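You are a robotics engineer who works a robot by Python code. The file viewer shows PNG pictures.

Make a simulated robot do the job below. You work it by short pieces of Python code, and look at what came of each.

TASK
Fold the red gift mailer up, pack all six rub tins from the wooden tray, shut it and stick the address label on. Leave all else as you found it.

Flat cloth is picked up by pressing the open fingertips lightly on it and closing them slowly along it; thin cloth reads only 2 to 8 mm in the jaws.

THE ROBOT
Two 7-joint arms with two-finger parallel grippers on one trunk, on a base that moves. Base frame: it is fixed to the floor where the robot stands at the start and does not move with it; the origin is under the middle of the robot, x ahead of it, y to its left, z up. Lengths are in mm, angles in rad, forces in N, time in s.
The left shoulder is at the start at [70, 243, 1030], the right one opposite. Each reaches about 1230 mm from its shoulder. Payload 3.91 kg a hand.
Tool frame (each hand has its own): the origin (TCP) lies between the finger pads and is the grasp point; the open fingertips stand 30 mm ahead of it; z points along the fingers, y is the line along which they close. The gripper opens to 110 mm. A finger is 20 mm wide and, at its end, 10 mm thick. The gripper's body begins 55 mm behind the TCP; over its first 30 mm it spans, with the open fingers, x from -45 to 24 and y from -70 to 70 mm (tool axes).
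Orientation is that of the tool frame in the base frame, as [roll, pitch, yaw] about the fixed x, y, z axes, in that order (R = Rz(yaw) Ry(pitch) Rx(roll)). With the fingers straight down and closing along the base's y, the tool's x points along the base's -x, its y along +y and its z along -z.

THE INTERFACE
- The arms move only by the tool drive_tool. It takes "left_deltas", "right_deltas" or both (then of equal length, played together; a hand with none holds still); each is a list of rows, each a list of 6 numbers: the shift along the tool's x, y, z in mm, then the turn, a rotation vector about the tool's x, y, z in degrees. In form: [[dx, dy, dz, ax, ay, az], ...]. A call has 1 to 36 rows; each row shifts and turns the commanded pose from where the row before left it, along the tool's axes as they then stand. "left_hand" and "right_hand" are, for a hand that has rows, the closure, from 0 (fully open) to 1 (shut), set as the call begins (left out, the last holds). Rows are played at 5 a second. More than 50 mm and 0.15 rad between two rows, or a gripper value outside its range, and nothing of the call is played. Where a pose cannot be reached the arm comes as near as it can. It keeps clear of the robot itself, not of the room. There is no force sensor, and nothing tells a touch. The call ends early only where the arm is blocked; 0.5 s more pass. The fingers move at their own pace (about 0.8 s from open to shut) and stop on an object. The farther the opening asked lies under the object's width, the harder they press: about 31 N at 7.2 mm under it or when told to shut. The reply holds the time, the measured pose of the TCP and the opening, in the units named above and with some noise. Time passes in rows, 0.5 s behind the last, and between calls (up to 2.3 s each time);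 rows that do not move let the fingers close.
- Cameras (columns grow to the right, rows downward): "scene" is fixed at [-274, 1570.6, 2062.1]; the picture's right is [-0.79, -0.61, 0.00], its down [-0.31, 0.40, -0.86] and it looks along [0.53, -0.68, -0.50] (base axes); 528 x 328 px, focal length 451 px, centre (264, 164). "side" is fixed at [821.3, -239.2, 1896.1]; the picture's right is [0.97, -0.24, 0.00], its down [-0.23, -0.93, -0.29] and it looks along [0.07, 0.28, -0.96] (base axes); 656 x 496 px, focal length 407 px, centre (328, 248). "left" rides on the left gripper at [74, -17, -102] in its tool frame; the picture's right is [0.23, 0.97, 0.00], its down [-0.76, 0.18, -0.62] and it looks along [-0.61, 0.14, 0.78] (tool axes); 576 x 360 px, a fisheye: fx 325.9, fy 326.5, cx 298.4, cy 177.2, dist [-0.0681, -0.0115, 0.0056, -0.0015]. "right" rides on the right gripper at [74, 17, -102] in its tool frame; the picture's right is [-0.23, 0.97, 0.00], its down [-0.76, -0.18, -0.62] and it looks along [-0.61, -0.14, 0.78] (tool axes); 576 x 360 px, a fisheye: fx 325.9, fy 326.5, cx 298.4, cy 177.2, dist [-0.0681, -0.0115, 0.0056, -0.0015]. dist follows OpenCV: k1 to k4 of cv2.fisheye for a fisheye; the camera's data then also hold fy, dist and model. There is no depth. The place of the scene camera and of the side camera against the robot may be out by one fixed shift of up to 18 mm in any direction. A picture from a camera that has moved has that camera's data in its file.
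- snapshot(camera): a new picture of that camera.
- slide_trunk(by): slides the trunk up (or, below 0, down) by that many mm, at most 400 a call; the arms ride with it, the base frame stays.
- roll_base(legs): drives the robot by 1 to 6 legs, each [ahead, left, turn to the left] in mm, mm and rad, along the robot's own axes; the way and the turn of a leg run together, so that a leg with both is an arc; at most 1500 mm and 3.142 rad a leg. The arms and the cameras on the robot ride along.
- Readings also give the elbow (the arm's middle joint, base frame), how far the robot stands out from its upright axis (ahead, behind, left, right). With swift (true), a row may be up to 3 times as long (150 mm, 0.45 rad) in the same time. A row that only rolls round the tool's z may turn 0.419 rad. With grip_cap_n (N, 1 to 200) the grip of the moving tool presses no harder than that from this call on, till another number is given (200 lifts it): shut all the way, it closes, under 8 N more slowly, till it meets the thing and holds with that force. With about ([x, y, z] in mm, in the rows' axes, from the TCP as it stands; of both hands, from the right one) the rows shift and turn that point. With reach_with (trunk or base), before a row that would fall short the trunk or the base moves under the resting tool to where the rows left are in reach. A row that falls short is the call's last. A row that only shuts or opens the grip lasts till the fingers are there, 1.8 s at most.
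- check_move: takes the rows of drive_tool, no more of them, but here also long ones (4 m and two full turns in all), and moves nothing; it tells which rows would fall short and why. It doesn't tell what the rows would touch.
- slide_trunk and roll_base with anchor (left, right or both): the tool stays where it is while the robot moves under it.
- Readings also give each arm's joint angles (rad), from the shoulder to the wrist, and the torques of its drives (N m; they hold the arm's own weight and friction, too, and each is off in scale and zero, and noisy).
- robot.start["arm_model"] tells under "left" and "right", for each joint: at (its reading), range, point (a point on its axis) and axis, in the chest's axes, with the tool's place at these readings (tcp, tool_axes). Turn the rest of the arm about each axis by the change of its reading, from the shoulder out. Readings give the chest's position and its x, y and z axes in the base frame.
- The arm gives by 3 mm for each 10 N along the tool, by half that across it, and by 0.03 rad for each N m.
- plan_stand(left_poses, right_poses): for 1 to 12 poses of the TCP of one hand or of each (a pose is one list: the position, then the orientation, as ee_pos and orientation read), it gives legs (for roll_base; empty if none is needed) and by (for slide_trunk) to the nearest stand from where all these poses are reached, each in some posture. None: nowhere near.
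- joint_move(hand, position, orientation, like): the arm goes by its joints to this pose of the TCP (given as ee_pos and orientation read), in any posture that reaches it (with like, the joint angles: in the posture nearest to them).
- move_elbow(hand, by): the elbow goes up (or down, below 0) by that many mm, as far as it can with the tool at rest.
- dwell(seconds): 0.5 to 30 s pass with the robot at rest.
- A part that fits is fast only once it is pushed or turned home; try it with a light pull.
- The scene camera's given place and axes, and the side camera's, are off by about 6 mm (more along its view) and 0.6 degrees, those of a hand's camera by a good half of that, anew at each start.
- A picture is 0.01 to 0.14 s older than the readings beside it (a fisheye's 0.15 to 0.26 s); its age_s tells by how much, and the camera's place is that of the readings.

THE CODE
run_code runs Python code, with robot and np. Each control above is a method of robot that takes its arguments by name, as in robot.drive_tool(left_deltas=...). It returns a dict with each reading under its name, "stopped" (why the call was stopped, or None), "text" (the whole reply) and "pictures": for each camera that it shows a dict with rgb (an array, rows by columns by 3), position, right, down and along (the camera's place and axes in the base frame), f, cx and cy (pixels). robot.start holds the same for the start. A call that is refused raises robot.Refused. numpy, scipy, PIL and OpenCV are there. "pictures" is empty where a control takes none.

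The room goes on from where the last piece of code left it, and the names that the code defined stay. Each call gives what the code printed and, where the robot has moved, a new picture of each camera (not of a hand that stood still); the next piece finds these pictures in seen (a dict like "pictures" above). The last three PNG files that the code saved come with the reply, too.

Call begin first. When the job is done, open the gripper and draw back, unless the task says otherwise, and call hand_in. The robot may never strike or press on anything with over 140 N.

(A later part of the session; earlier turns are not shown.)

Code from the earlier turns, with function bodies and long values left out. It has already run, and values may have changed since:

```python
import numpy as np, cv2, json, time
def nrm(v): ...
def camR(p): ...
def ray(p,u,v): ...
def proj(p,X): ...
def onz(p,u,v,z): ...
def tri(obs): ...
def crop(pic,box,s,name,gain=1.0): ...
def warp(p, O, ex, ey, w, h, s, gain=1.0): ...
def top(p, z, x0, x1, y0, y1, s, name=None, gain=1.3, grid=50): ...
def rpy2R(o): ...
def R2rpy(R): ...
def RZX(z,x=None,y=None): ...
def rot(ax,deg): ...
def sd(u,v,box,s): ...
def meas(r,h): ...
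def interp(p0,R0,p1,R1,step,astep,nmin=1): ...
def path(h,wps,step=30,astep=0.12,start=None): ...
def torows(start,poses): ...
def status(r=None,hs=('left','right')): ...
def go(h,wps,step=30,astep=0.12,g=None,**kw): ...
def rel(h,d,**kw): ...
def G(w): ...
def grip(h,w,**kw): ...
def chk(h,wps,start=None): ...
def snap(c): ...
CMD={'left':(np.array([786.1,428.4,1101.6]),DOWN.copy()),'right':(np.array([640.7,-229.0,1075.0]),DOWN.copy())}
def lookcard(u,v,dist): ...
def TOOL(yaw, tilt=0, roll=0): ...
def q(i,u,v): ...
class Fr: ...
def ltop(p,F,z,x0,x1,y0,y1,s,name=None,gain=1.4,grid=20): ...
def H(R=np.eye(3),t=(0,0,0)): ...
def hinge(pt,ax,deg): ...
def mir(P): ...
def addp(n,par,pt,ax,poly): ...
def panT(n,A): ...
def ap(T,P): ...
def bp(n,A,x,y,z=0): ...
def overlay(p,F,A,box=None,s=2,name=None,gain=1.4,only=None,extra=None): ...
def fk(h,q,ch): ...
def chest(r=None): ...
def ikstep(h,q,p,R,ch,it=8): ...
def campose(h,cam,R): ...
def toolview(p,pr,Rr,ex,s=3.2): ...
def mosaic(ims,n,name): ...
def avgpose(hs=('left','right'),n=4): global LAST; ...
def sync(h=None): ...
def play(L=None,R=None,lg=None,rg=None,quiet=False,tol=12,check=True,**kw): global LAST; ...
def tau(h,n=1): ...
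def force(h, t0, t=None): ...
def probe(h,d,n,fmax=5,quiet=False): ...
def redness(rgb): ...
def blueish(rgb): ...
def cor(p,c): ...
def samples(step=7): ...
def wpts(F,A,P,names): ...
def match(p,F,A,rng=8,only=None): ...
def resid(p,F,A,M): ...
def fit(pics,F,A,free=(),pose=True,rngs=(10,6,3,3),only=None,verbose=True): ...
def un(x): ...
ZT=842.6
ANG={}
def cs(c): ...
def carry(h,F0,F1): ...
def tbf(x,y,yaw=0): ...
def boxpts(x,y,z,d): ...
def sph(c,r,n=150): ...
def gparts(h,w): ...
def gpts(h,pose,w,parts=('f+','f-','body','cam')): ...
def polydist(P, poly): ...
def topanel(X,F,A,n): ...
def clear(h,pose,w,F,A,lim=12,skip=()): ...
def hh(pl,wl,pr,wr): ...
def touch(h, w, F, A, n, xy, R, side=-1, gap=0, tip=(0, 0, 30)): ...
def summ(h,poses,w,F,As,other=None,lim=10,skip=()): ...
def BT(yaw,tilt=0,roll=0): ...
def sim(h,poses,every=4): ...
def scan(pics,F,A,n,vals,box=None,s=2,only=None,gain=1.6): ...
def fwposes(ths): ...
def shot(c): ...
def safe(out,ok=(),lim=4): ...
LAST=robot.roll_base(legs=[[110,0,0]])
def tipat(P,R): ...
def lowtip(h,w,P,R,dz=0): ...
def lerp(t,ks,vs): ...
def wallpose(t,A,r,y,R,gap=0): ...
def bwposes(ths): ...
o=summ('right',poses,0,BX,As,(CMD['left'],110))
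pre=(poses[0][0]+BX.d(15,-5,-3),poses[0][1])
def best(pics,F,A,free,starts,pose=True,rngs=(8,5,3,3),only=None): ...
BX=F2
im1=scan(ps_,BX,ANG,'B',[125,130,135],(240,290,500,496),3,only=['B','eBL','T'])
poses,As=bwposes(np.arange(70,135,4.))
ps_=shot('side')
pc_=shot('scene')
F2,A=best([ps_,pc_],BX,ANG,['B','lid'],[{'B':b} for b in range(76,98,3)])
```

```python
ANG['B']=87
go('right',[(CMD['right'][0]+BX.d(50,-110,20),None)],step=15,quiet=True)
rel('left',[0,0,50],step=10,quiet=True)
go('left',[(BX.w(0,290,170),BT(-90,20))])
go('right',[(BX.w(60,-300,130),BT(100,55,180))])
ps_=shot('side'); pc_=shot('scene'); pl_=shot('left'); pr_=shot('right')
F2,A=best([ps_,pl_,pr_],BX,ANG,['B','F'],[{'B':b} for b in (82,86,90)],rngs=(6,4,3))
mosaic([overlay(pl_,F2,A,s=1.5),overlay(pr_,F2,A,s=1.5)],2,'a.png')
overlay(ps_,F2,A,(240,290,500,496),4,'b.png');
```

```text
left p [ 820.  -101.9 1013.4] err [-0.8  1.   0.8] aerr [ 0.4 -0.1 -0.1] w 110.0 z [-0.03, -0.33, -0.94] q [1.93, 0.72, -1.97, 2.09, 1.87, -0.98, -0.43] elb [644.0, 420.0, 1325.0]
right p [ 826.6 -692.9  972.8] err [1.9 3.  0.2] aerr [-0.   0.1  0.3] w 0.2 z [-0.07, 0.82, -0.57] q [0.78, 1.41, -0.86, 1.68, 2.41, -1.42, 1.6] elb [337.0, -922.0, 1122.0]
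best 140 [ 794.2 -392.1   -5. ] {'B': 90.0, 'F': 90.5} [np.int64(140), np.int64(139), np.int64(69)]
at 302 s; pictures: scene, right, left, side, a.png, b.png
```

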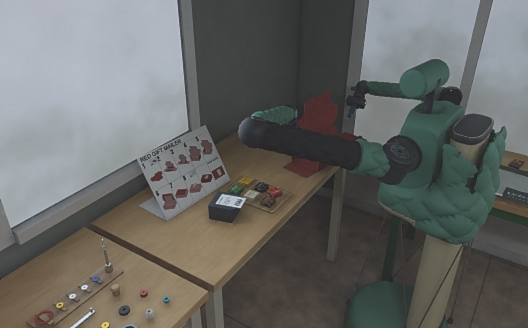

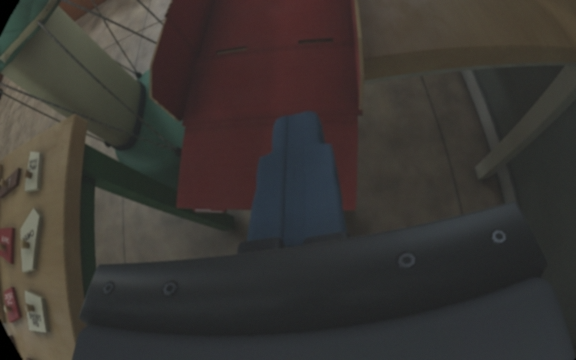

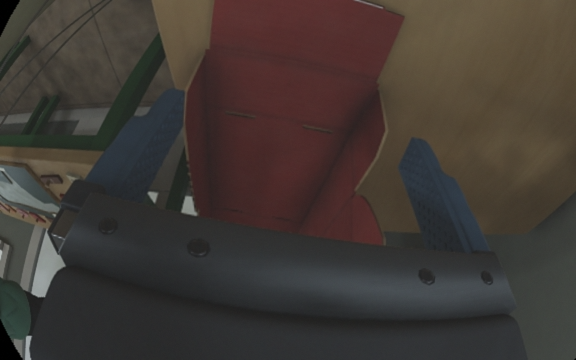

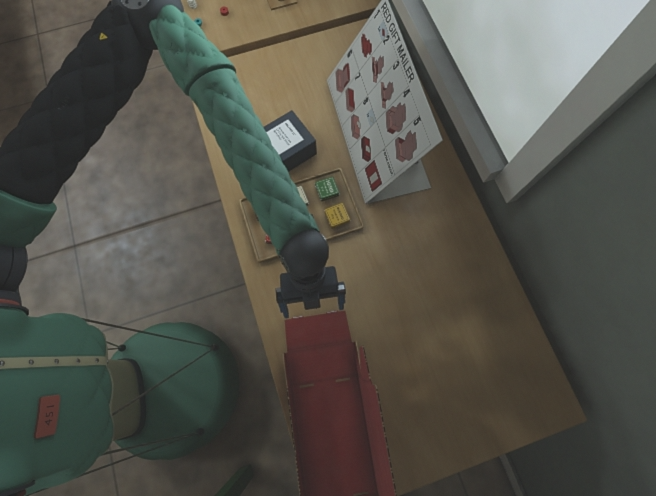

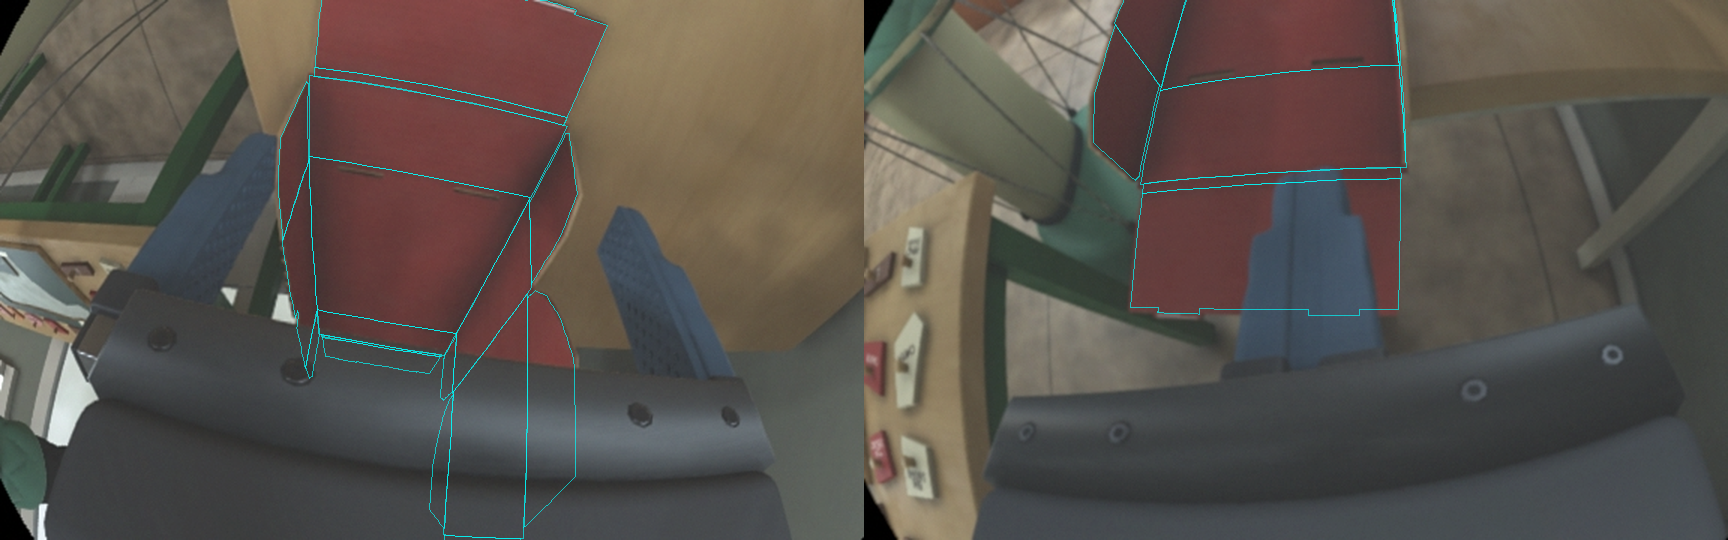

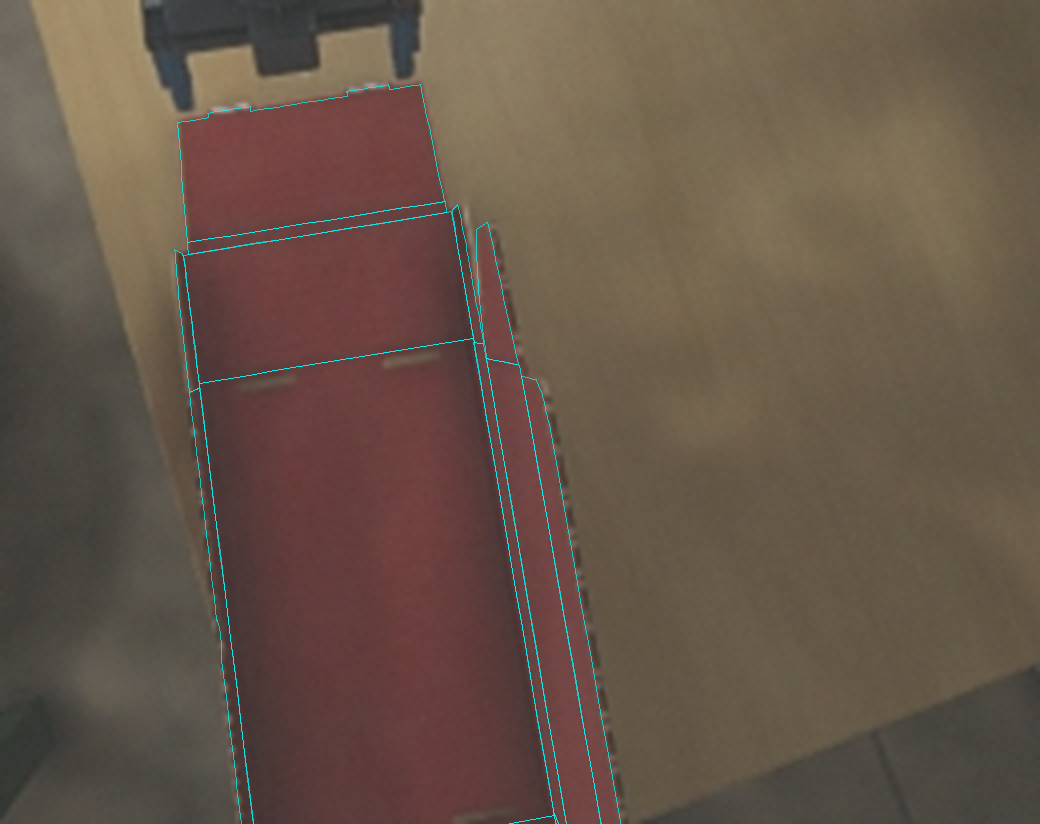

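```python
BX=F2; ANG.update(F=90.5,B=89.5,lid=0,DR=3)
def hold(h,xy,R,w=110,fmax=14,via=None):
    hl=lowtip(h,w,BX.w(xy[0],xy[1],0),R,5)
    wps=(via or [])+[(hl[0]+[0,0,110],hl[1]),hl]
    o='right' if h=='left' else 'left'
    safe(summ(h,path(h,wps,15),w,BX,ANG,(CMD[o],LAST[o+'_width'])),ok=[('f','base'),('f','table')])
    go(h,wps[:-1],quiet=True,g=G(w)); go(h,[hl],step=15,quiet=True)
    f=probe(h,[0,0,-1.5],12,fmax=fmax,quiet=True); print('hold',CMD[h][0],f)
hold('left',(0,30),BT(0,10),via=[(BX.w(-20,230,190),BT(-30,10))])
def earposes(h,n,ths,r=58,zc=20):
    sy=1 if n[2]=='L' else -1; sx=-1 if n[1]=='F' else 1
    As=[dict(ANG,**{n:t}) for t in ths]
    return [touch(h,0,BX,A,n,(sx*(84+zc),sy*(127.5+r)),BT(-sy*(90+sx*lerp(t,[0,60,130],[14,5,-5])),52,180)) for t,A in zip(ths,As)],As
for n in ('eFR','eBR'):
    poses,As=earposes('right',n,np.arange(-12,136,6.))
    summ('right',poses,0,BX,[dict(A,**({'eFR':90} if n=='eBR' else {})) for A in As],(CMD['left'],110),lim=14)
    print(BX.l(poses[0][0]),BX.l(poses[-1][0]))
```

```text
left {'hands': (235.5, 27), 'f+:base': (5.0, 30), 'f+:table': (8.0, 30), 'f-:base': (5.0, 30), 'f-:table': (8.0, 30)}
hold [ 791.7 -361.8  868.4] [ 2.7 -0.1 14.2]
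right {'f+:eFR': (0.0, 0), 'f-:eFR': (0.0, 17), 'hands': (55.2, 24), 'f+:SR': (11.6, 15), 'f-:SR': (11.6, 15), 'f+:base': (11.6, 20), 'f-:base': (11.6, 20)}
[-116.9 -203.9   38.7] [ -29.3 -122.6   38. ]
right {'f+:eBR': (0.0, 17), 'f-:eBR': (0.0, 0), 'hands': (57.8, 24), 'f-:SR': (12.0, 3), 'f+:SR': (12.2, 5), 'f+:base': (12.6, 20), 'f-:base': (12.6, 20), 'body:DR': (5.2, 24)}
[ 117.7 -203.8   38.2] [  29.7 -122.6   38.9]
at 313 s; pictures: scene, left, side
```

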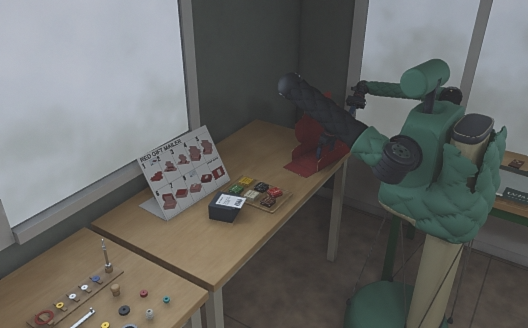

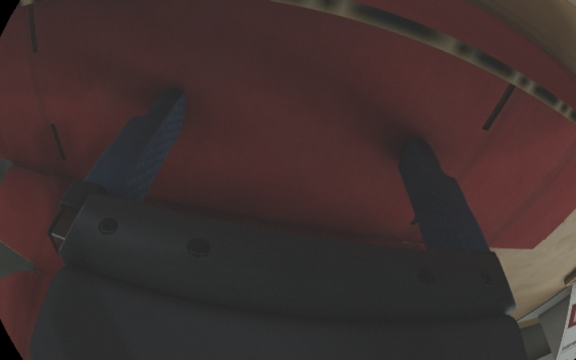

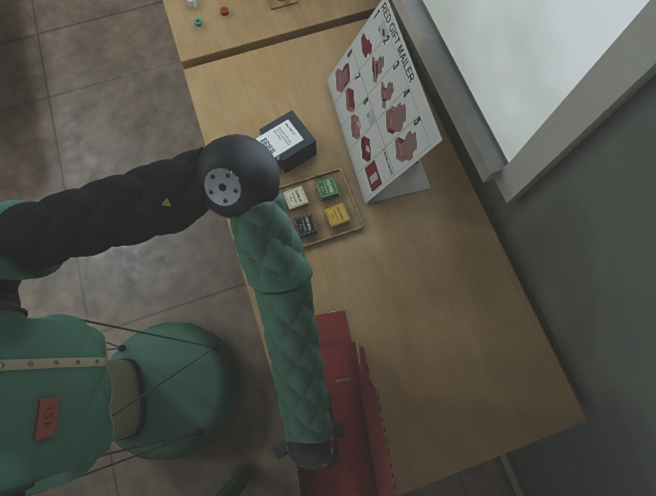

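```python
def doear(h,n,peak=132,t0=-12,r=58):
    o='right' if h=='left' else 'left'; sy=1 if n[2]=='L' else -1
    poses,As=earposes(h,n,np.linspace(t0,peak,int((peak-t0)/6)+1),r=r)
    safe(summ(h,poses,0,BX,As,(CMD[o],LAST[o+'_width'])),ok=[('f',n),('body','D'+n[2])])
    wps=[(poses[0][0]+BX.d(0,sy*60,35),poses[0][1]),poses[0]]
    safe(summ(h,path(h,wps,12),0,BX,ANG,(CMD[o],LAST[o+'_width'])))
    go(h,wps,step=22,quiet=True,g=1)
    go(h,poses,step=8,quiet=True)
    pk=shot(h)
    back,_=earposes(h,n,np.arange(peak-6,79,-8),r=r)
    go(h,back+[(back[-1][0]+BX.d(0,sy*35,25),None)],step=10)
    pr=shot(h)
    mosaic([scan(pk,BX,ANG,n,[peak-10,peak],s=1.5,gain=2),scan(pr,BX,ANG,n,[70,80,90,100],s=1.5,gain=2)],2,'a.png')
    return pk,pr
pk,pr_=doear('right','eFR')
```

```text
right {'f+:eFR': (0.0, 0), 'hands': (55.2, 24), 'f-:eFR': (0.0, 17)}
right {'hands': (163.3, 21)}
right p [ 751.2 -587.6  905.6] err [1.3 1.2 0. ] aerr [ 0.1 -0.1  0.1] w 0.2 z [0.09, 0.78, -0.61] q [0.61, 1.53, -0.91, 2.03, 2.33, -0.93, 1.75] elb [288.0, -930.0, 1156.0]
at 325 s; pictures: scene, right, side, a.png
```

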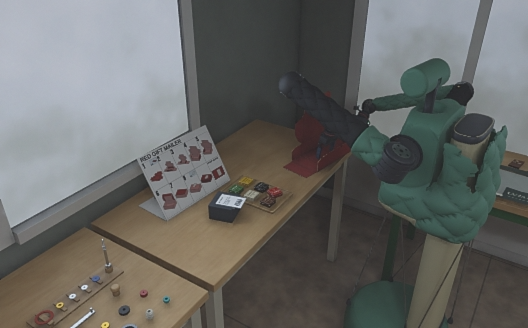

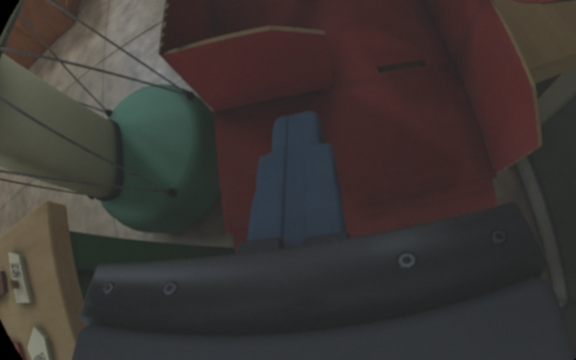

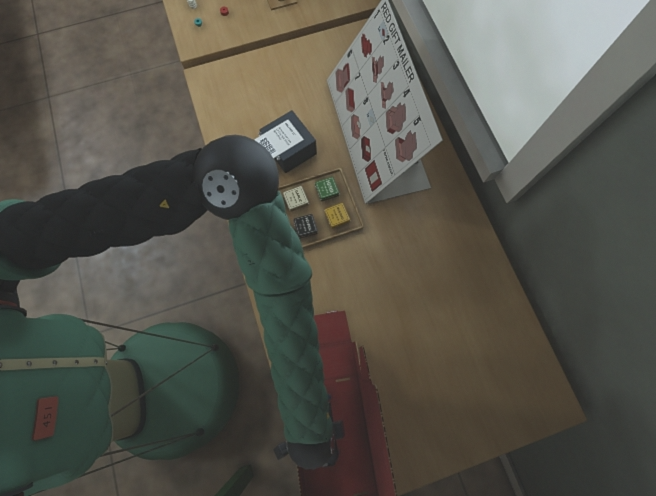

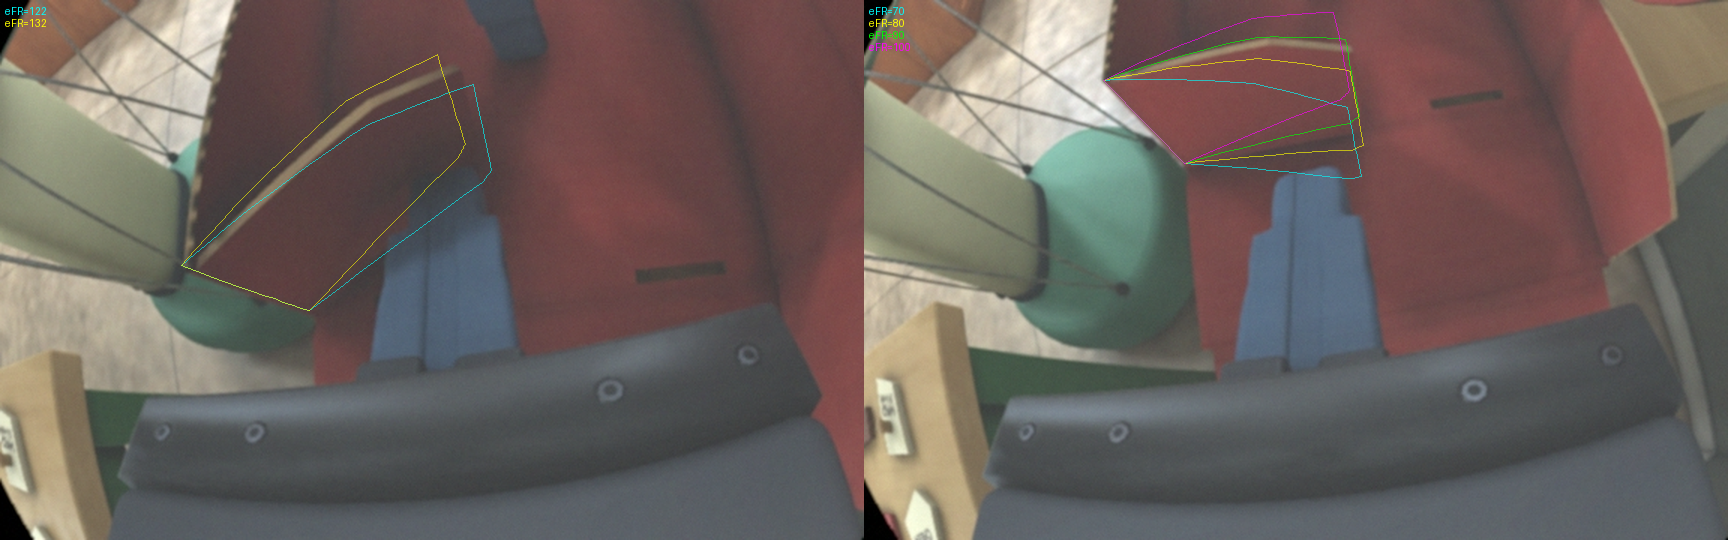

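```python
ANG['eFR']=89
go('right',[(BX.w(-20,-280,70),None)],quiet=True)
pk,pr_=doear('right','eBR',peak=134)
```

```text
right {'f-:eBR': (0.0, 0), 'hands': (56.5, 24), 'f+:eBR': (0.0, 17), 'body:DR': (4.2, 24)}
right {'hands': (170.3, 17)}
right p [ 806.9 -599.2  906.6] err [0.9 1.3 0. ] aerr [ 0.  -0.1  0. ] w 0.2 z [0.04, 0.79, -0.62] q [0.67, 1.41, -0.87, 1.89, 2.27, -1.09, 1.77] elb [332.0, -925.0, 1112.0]
at 338 s; pictures: scene, right, side, a.png
```

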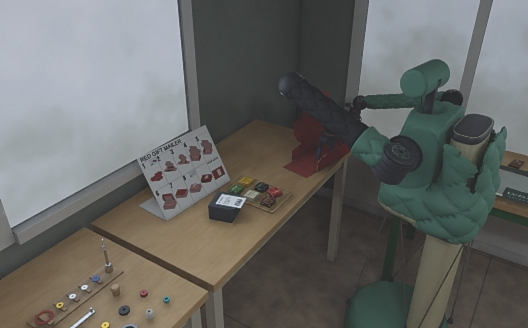

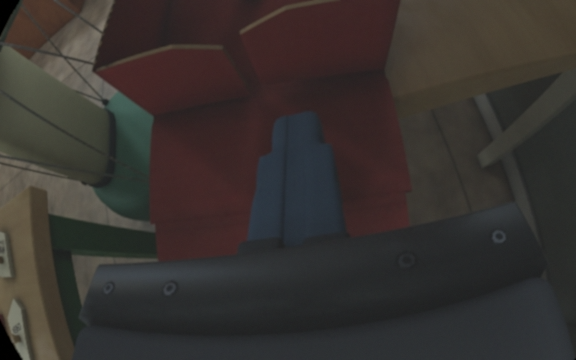

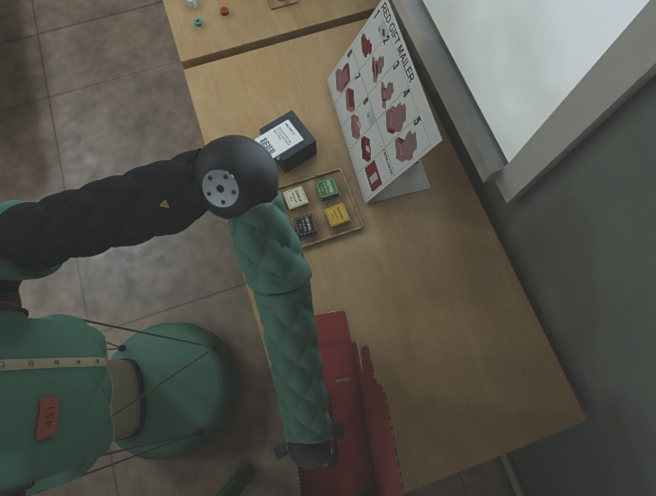

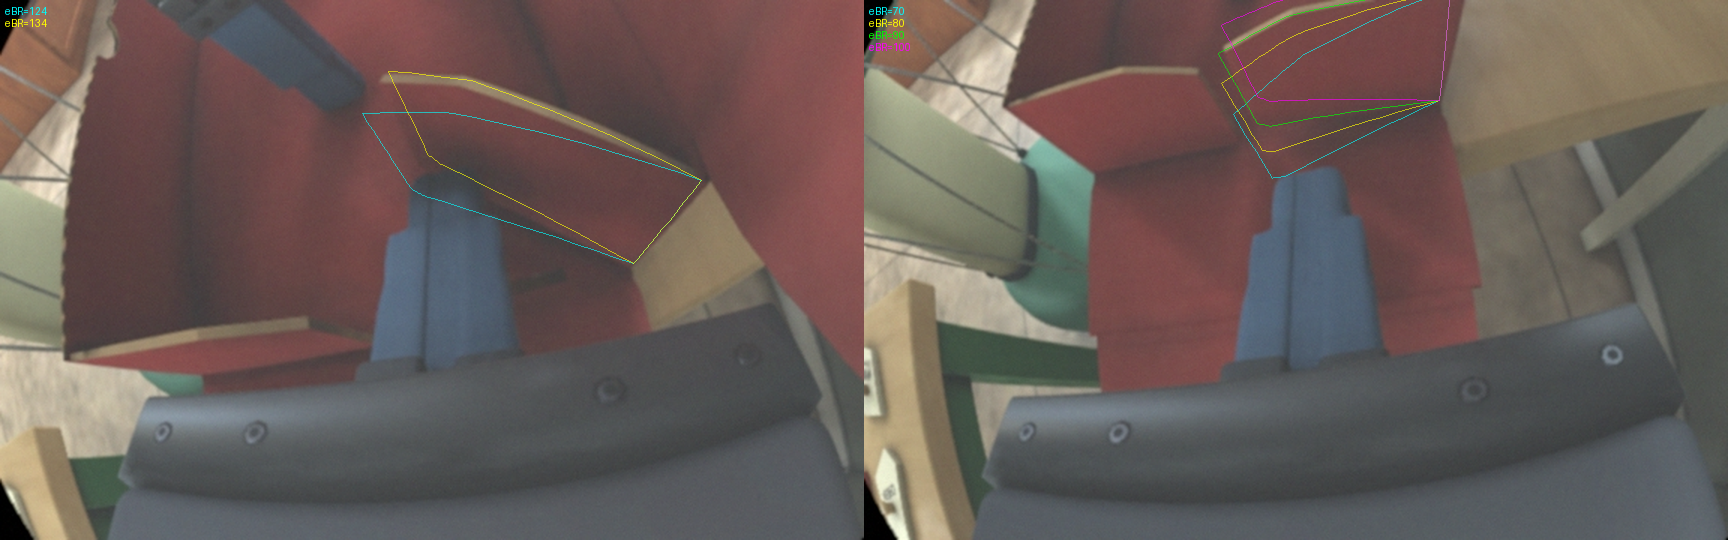

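```python
ANG['eBR']=91
go('right',[(BX.w(0,-250,170),BT(90,35,150))],quiet=True)
rel('left',[0,0,110],step=15,quiet=True)
wps=[(BX.w(-20,230,190),BT(-90,10,10)),(BX.w(0,300,170),BT(-90,35,100)),(BX.w(0,300,130),BT(-90,50,180))]
summ('left',path('left',wps),110,BX,ANG); chk('left',wps); sim('left',path('left',wps),6);
wps=[(BX.w(-20,230,190),BT(-90,10,-20)),(BX.w(0,300,170),BT(-90,35,-100)),(BX.w(0,300,130),BT(-90,50,180))]
summ('left',path('left',wps),110,BX,ANG); chk('left',wps); sim('left',path('left',wps),6);
```

```text
left {}
left left hand would fall short: row 15, 16, 17 (row 15: joint 7 at its end (1 is at the shoulder); short by 2.0 mm and 0.087 rad; another posture of the arm reaches the last pose; with reach_with the robot looks for a place from which the rows are in reach)
0 [2.05, 0.07, -2.08, 1.89, 1.74, -0.99, 1.49] 0 0 elb [ 729.   89. 1422.] wr [ 759. -342. 1169.]
6 [2.03, 0.29, -2.04, 2.01, 1.72, -0.97, 0.72] 0 0 elb [ 721.  206. 1407.] wr [ 770. -243. 1191.]
12 [1.99, 0.49, -1.98, 2.06, 1.81, -1.04, -0.15] 0 0 elb [ 696.  309. 1375.] wr [ 790. -155. 1212.]
18 [1.92, 0.65, -1.93, 2.11, 1.75, -1.01, -0.88] 0 0 elb [ 669.  383. 1332.] wr [ 792.  -87. 1208.]
24 [1.8, 0.79, -1.84, 2.12, 1.78, -0.9, -1.69] 0 0 elb [ 639.  442. 1273.] wr [ 807.  -22. 1185.]
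30 [1.65, 0.87, -1.73, 2.09, 1.89, -0.87, -2.54] 0 0 elb [ 617.  473. 1215.] wr [ 825.   22. 1157.]
36 [1.06, 0.82, -1.08, 2.15, 1.55, -1.13, -3.0] 22 8 elb [ 591.  459. 1014.] wr [ 797.   19. 1135.]
40 [1.08, 0.81, -1.07, 2.24, 1.51, -1.12, -3.0] 79 27 elb [ 597.  457. 1019.] wr [ 754.    2. 1157.]
left {}
left every row is in reach
0 [2.05, 0.08, -2.08, 1.89, 1.74, -0.99, 1.49] 0 0 elb [ 729.   95. 1422.] wr [ 760. -336. 1170.]
6 [2.02, 0.37, -2.03, 2.03, 1.77, -0.99, 0.67] 0 0 elb [ 712.  247. 1400.] wr [ 779. -207. 1200.]
12 [1.98, 0.58, -1.99, 2.06, 1.92, -1.04, 0.22] 0 0 elb [ 678.  352. 1364.] wr [ 810. -107. 1214.]
18 [1.95, 0.69, -2.02, 2.05, 2.06, -0.89, 0.65] 0 0 elb [ 651.  404. 1338.] wr [ 832.  -39. 1191.]
24 [1.96, 0.78, -2.1, 2.07, 2.15, -0.7, 1.12] 0 0 elb [ 623.  442. 1327.] wr [ 833.   18. 1163.]
30 [1.94, 0.79, -2.16, 2.05, 2.38, -0.61, 1.57] 0 0 elb [ 623.  445. 1319.] wr [ 841.   37. 1126.]
35 [1.95, 0.79, -2.24, 2.06, 2.57, -0.47, 1.93] 0 0 elb [ 622.  447. 1317.] wr [ 833.   52. 1095.]
at 341 s; pictures: scene, right, left, side
```

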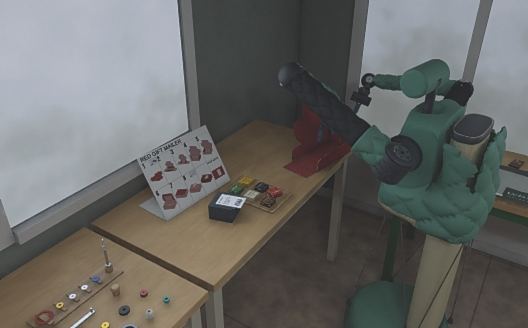

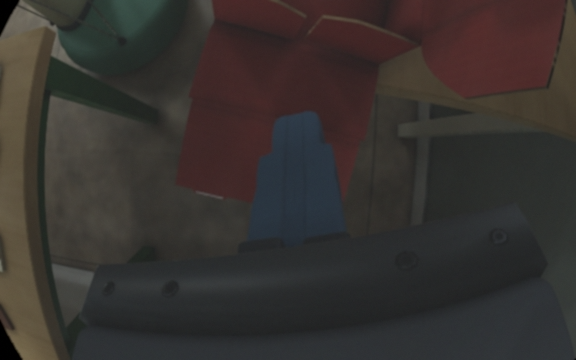

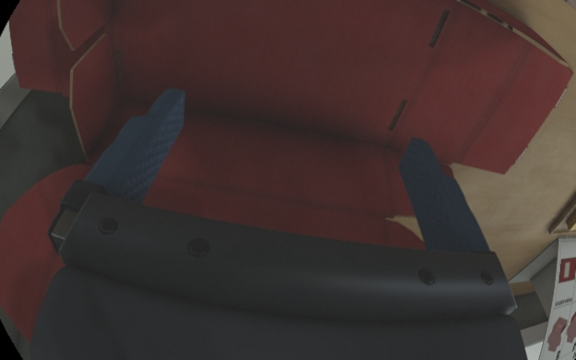

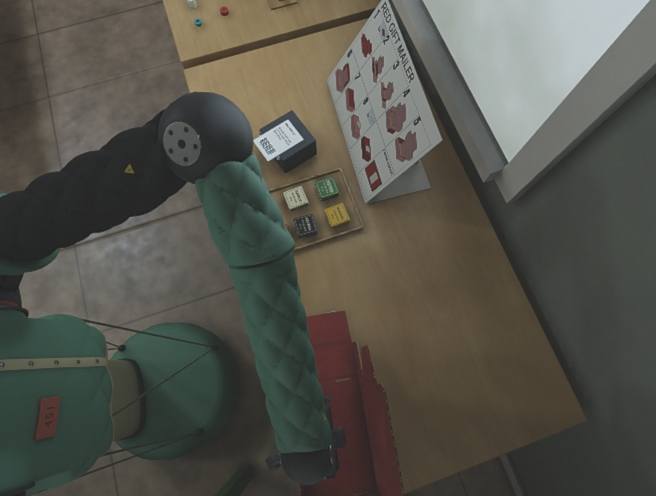

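```python
go('left',wps,g=1)
ps_=shot('side'); pc_=shot('scene'); pl_=shot('left'); pr_=shot('right')
F2,A=best([ps_,pl_,pr_],BX,ANG,['B','F'],[{'B':b} for b in (82,86,90)],rngs=(6,4,3))
mosaic([overlay(pl_,F2,A,s=1.5),overlay(pr_,F2,A,s=1.5)],2,'a.png')
overlay(ps_,F2,A,(240,290,500,496),4,'b.png');
```

```text
left p [819.3 -93.7 973.2] err [-0.9 -0.4  0.6] aerr [ 0.1  0.1 -0.1] w 0.3 z [-0.07, -0.76, -0.64] q [1.86, 0.84, -2.1, 2.08, 2.36, -0.52, 2.12] elb [614.0, 475.0, 1278.0]
best 156 [ 794.1 -392.4   -4.5] {'B': 87.1, 'F': 91.1} [np.int64(156), np.int64(155), np.int64(153)]
at 350 s; pictures: scene, left, side, a.png, b.png
```

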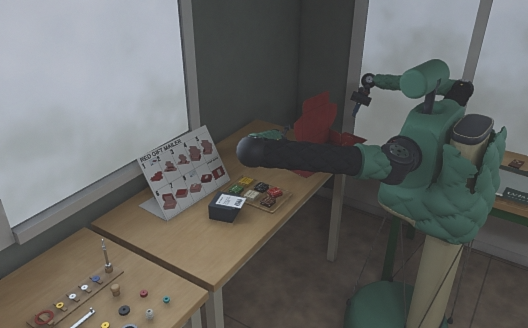

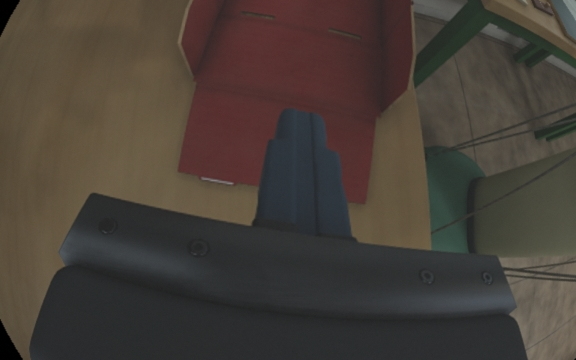

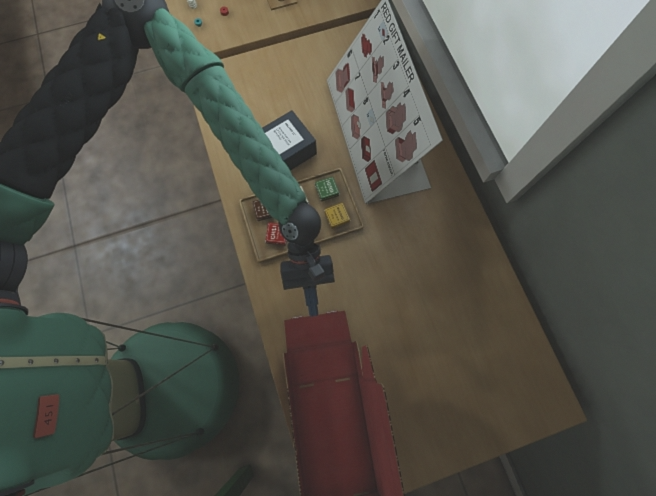

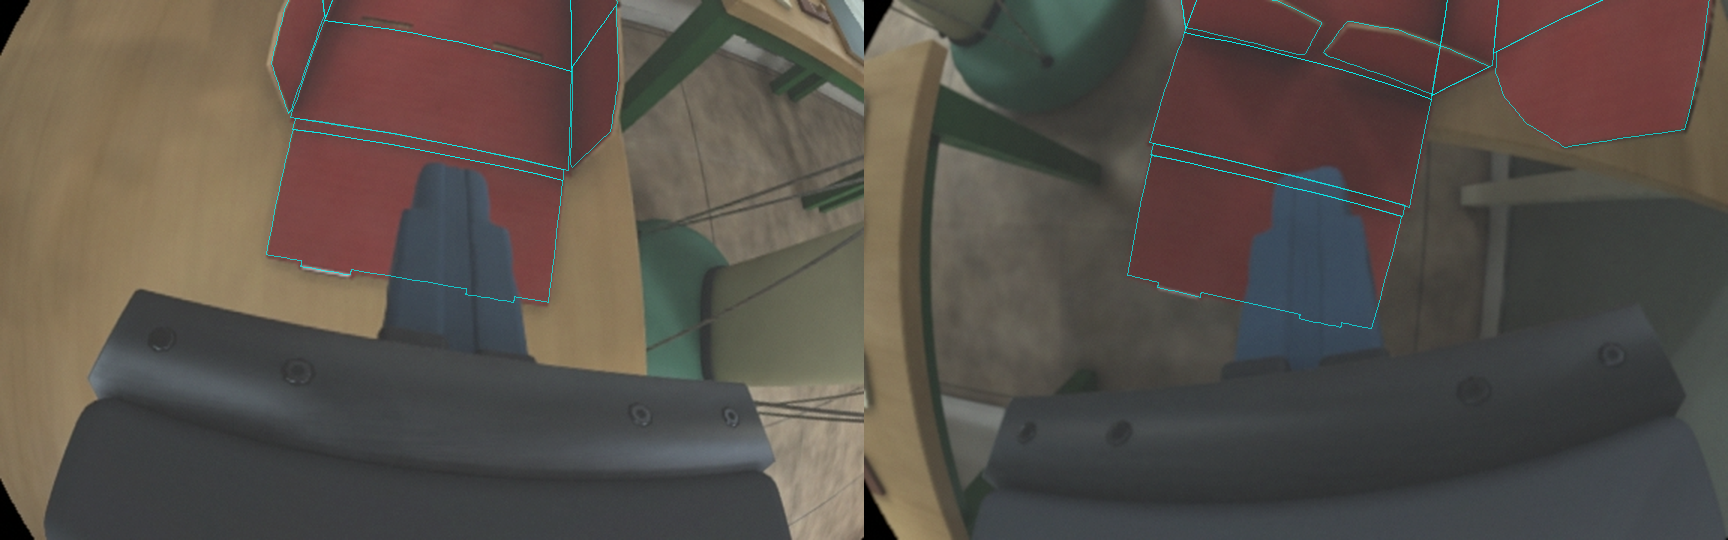

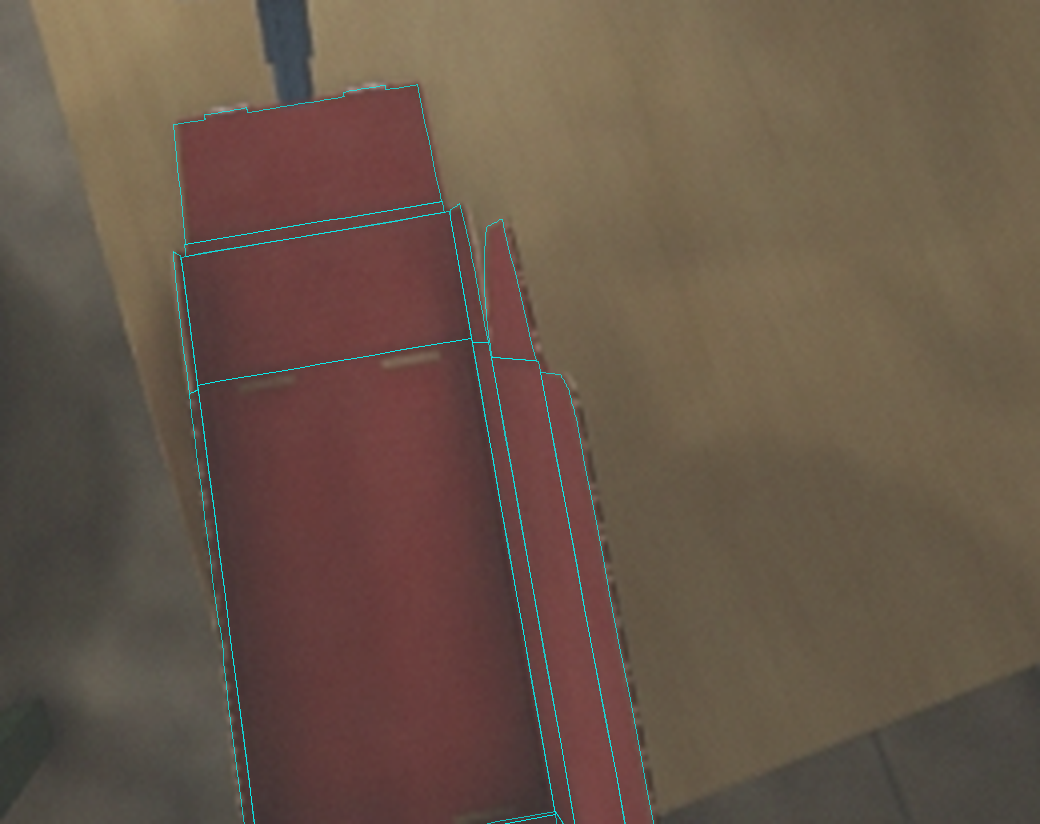

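```python
BX=F2; ANG.update(B=86.7,F=91)
hold('right',(0,-30),BT(0,10),via=[(BX.w(-20,-200,180),BT(80,10,40))])
pk,pr_=doear('left','eFL',peak=134)
```

```text
right {'hands': (230.9, 33), 'f+:base': (5.0, 35), 'f+:table': (8.0, 35), 'f-:base': (5.0, 35), 'f-:table': (8.0, 35)}
hold [ 786.5 -421.9  869.9] [-4.   0.6 14.6]
left {'f-:eFL': (0.0, 0), 'hands': (53.7, 24), 'f+:eFL': (0.0, 17)}
left {'hands': (163.2, 17)}
left p [ 780.9 -181.2  904.7] err [-0.4  3.1 -0.4] aerr [-0.   0.1 -0.2] w 0.3 z [-0.04, -0.79, -0.62] q [1.84, 0.63, -2.24, 2.12, 2.34, -0.19, 2.2] elb [682.0, 384.0, 1287.0]
at 373 s; pictures: scene, right, left, side, a.png
```

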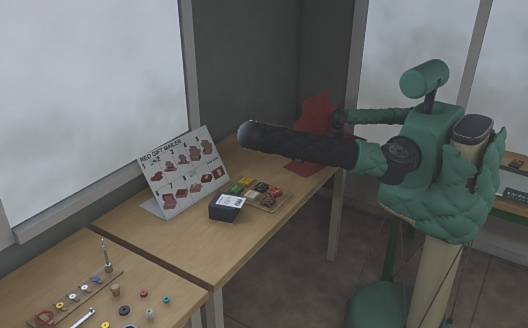

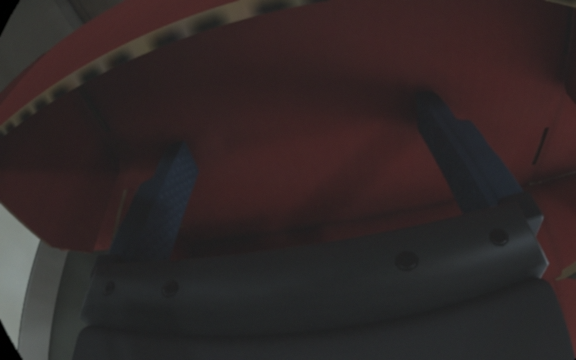

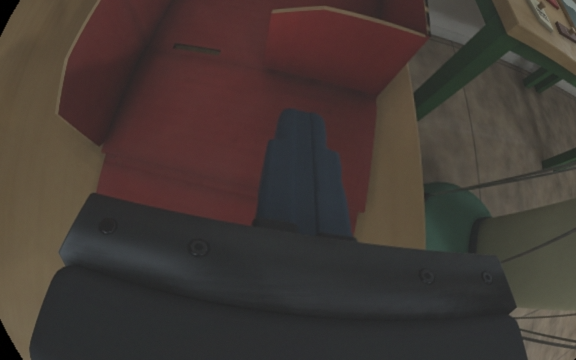

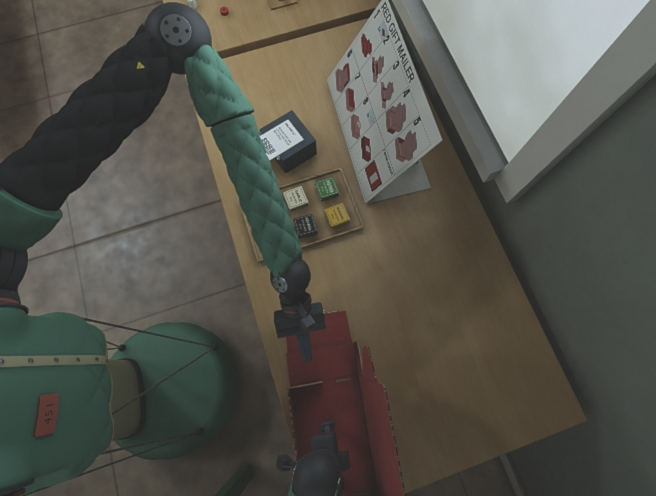

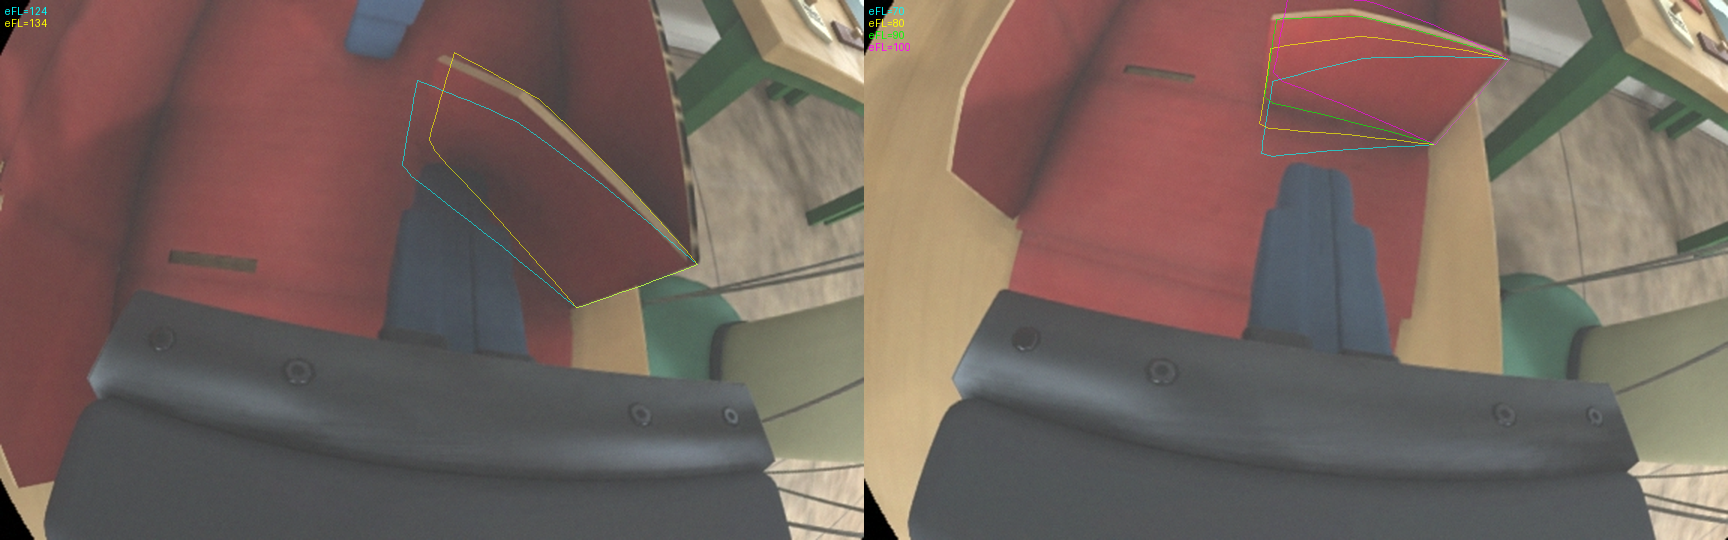

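```python
ANG['eFL']=91
go('left',[(BX.w(-20,280,70),None)],quiet=True)
pk,pr_=doear('left','eBL',peak=133)
```

```text
left {'f+:eBL': (0.0, 0), 'hands': (57.3, 24), 'f-:eBL': (0.0, 17), 'body:DL': (5.5, 24)}
left {'hands': (171.4, 17)}
left p [ 839.2 -196.   909.4] err [1.2 0.7 0.1] aerr [0.1 0.1 0.1] w 0.3 z [-0.08, -0.78, -0.62] q [1.72, 0.63, -2.06, 1.96, 2.33, -0.39, 2.15] elb [697.0, 386.0, 1236.0]
at 387 s; pictures: scene, left, side, a.png
```

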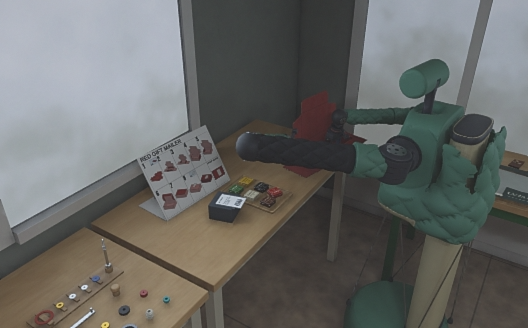

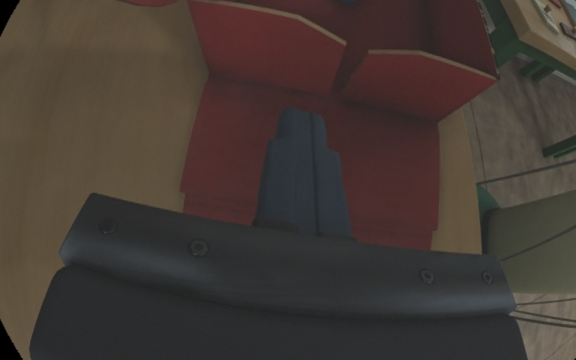

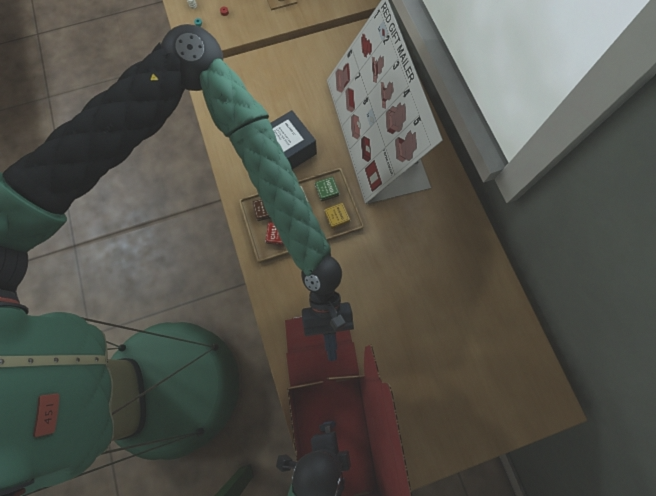

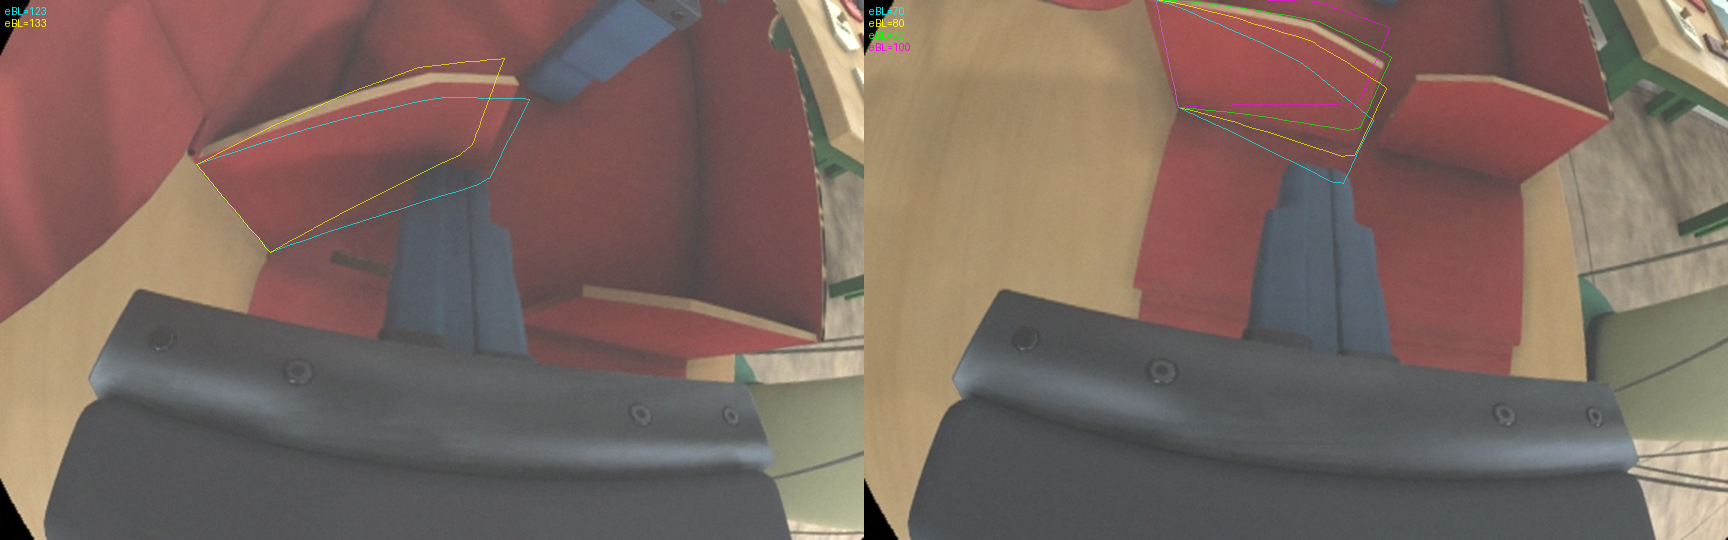

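```python
ANG['eBL']=88
go('left',[(BX.w(0,270,170),BT(-90,35,180))],quiet=True)
rel('right',[0,0,120],step=15,quiet=True)
wps=[(BX.w(-20,-200,170),BT(90,20,90)),(BX.w(0,-340,110),BT(90,60,90))]
safe(summ('right',path('right',wps),110,BX,ANG))
go('right',wps,g=1)
ps_=shot('side'); pc_=shot('scene'); pl_=shot('left'); pr_=shot('right')
F2,A=best([ps_,pl_,pr_],BX,ANG,['B','F'],[{'B':b} for b in (82,86,90)],rngs=(6,4,3))
mosaic([overlay(pl_,F2,A,s=1.5),overlay(pr_,F2,A,s=1.5)],2,'a.png')
overlay(ps_,F2,A,(240,290,500,496),4,'b.png');
```

```text
right {}
right p [ 767.8 -730.9  951.6] err [ 0.6  0.5 -1. ] aerr [ 0.  -0.5 -0.2] w 0.3 z [0.08, 0.86, -0.5] q [0.51, 1.6, -0.79, 1.76, 2.65, -1.21, -0.14] elb [268.0, -935.0, 1191.0]
best 201 [ 794.6 -392.6   -5. ] {'B': 85.1, 'F': 89.8} [np.int64(201), np.int64(200), np.int64(199)]
at 395 s; pictures: scene, right, left, side, a.png, b.png
```

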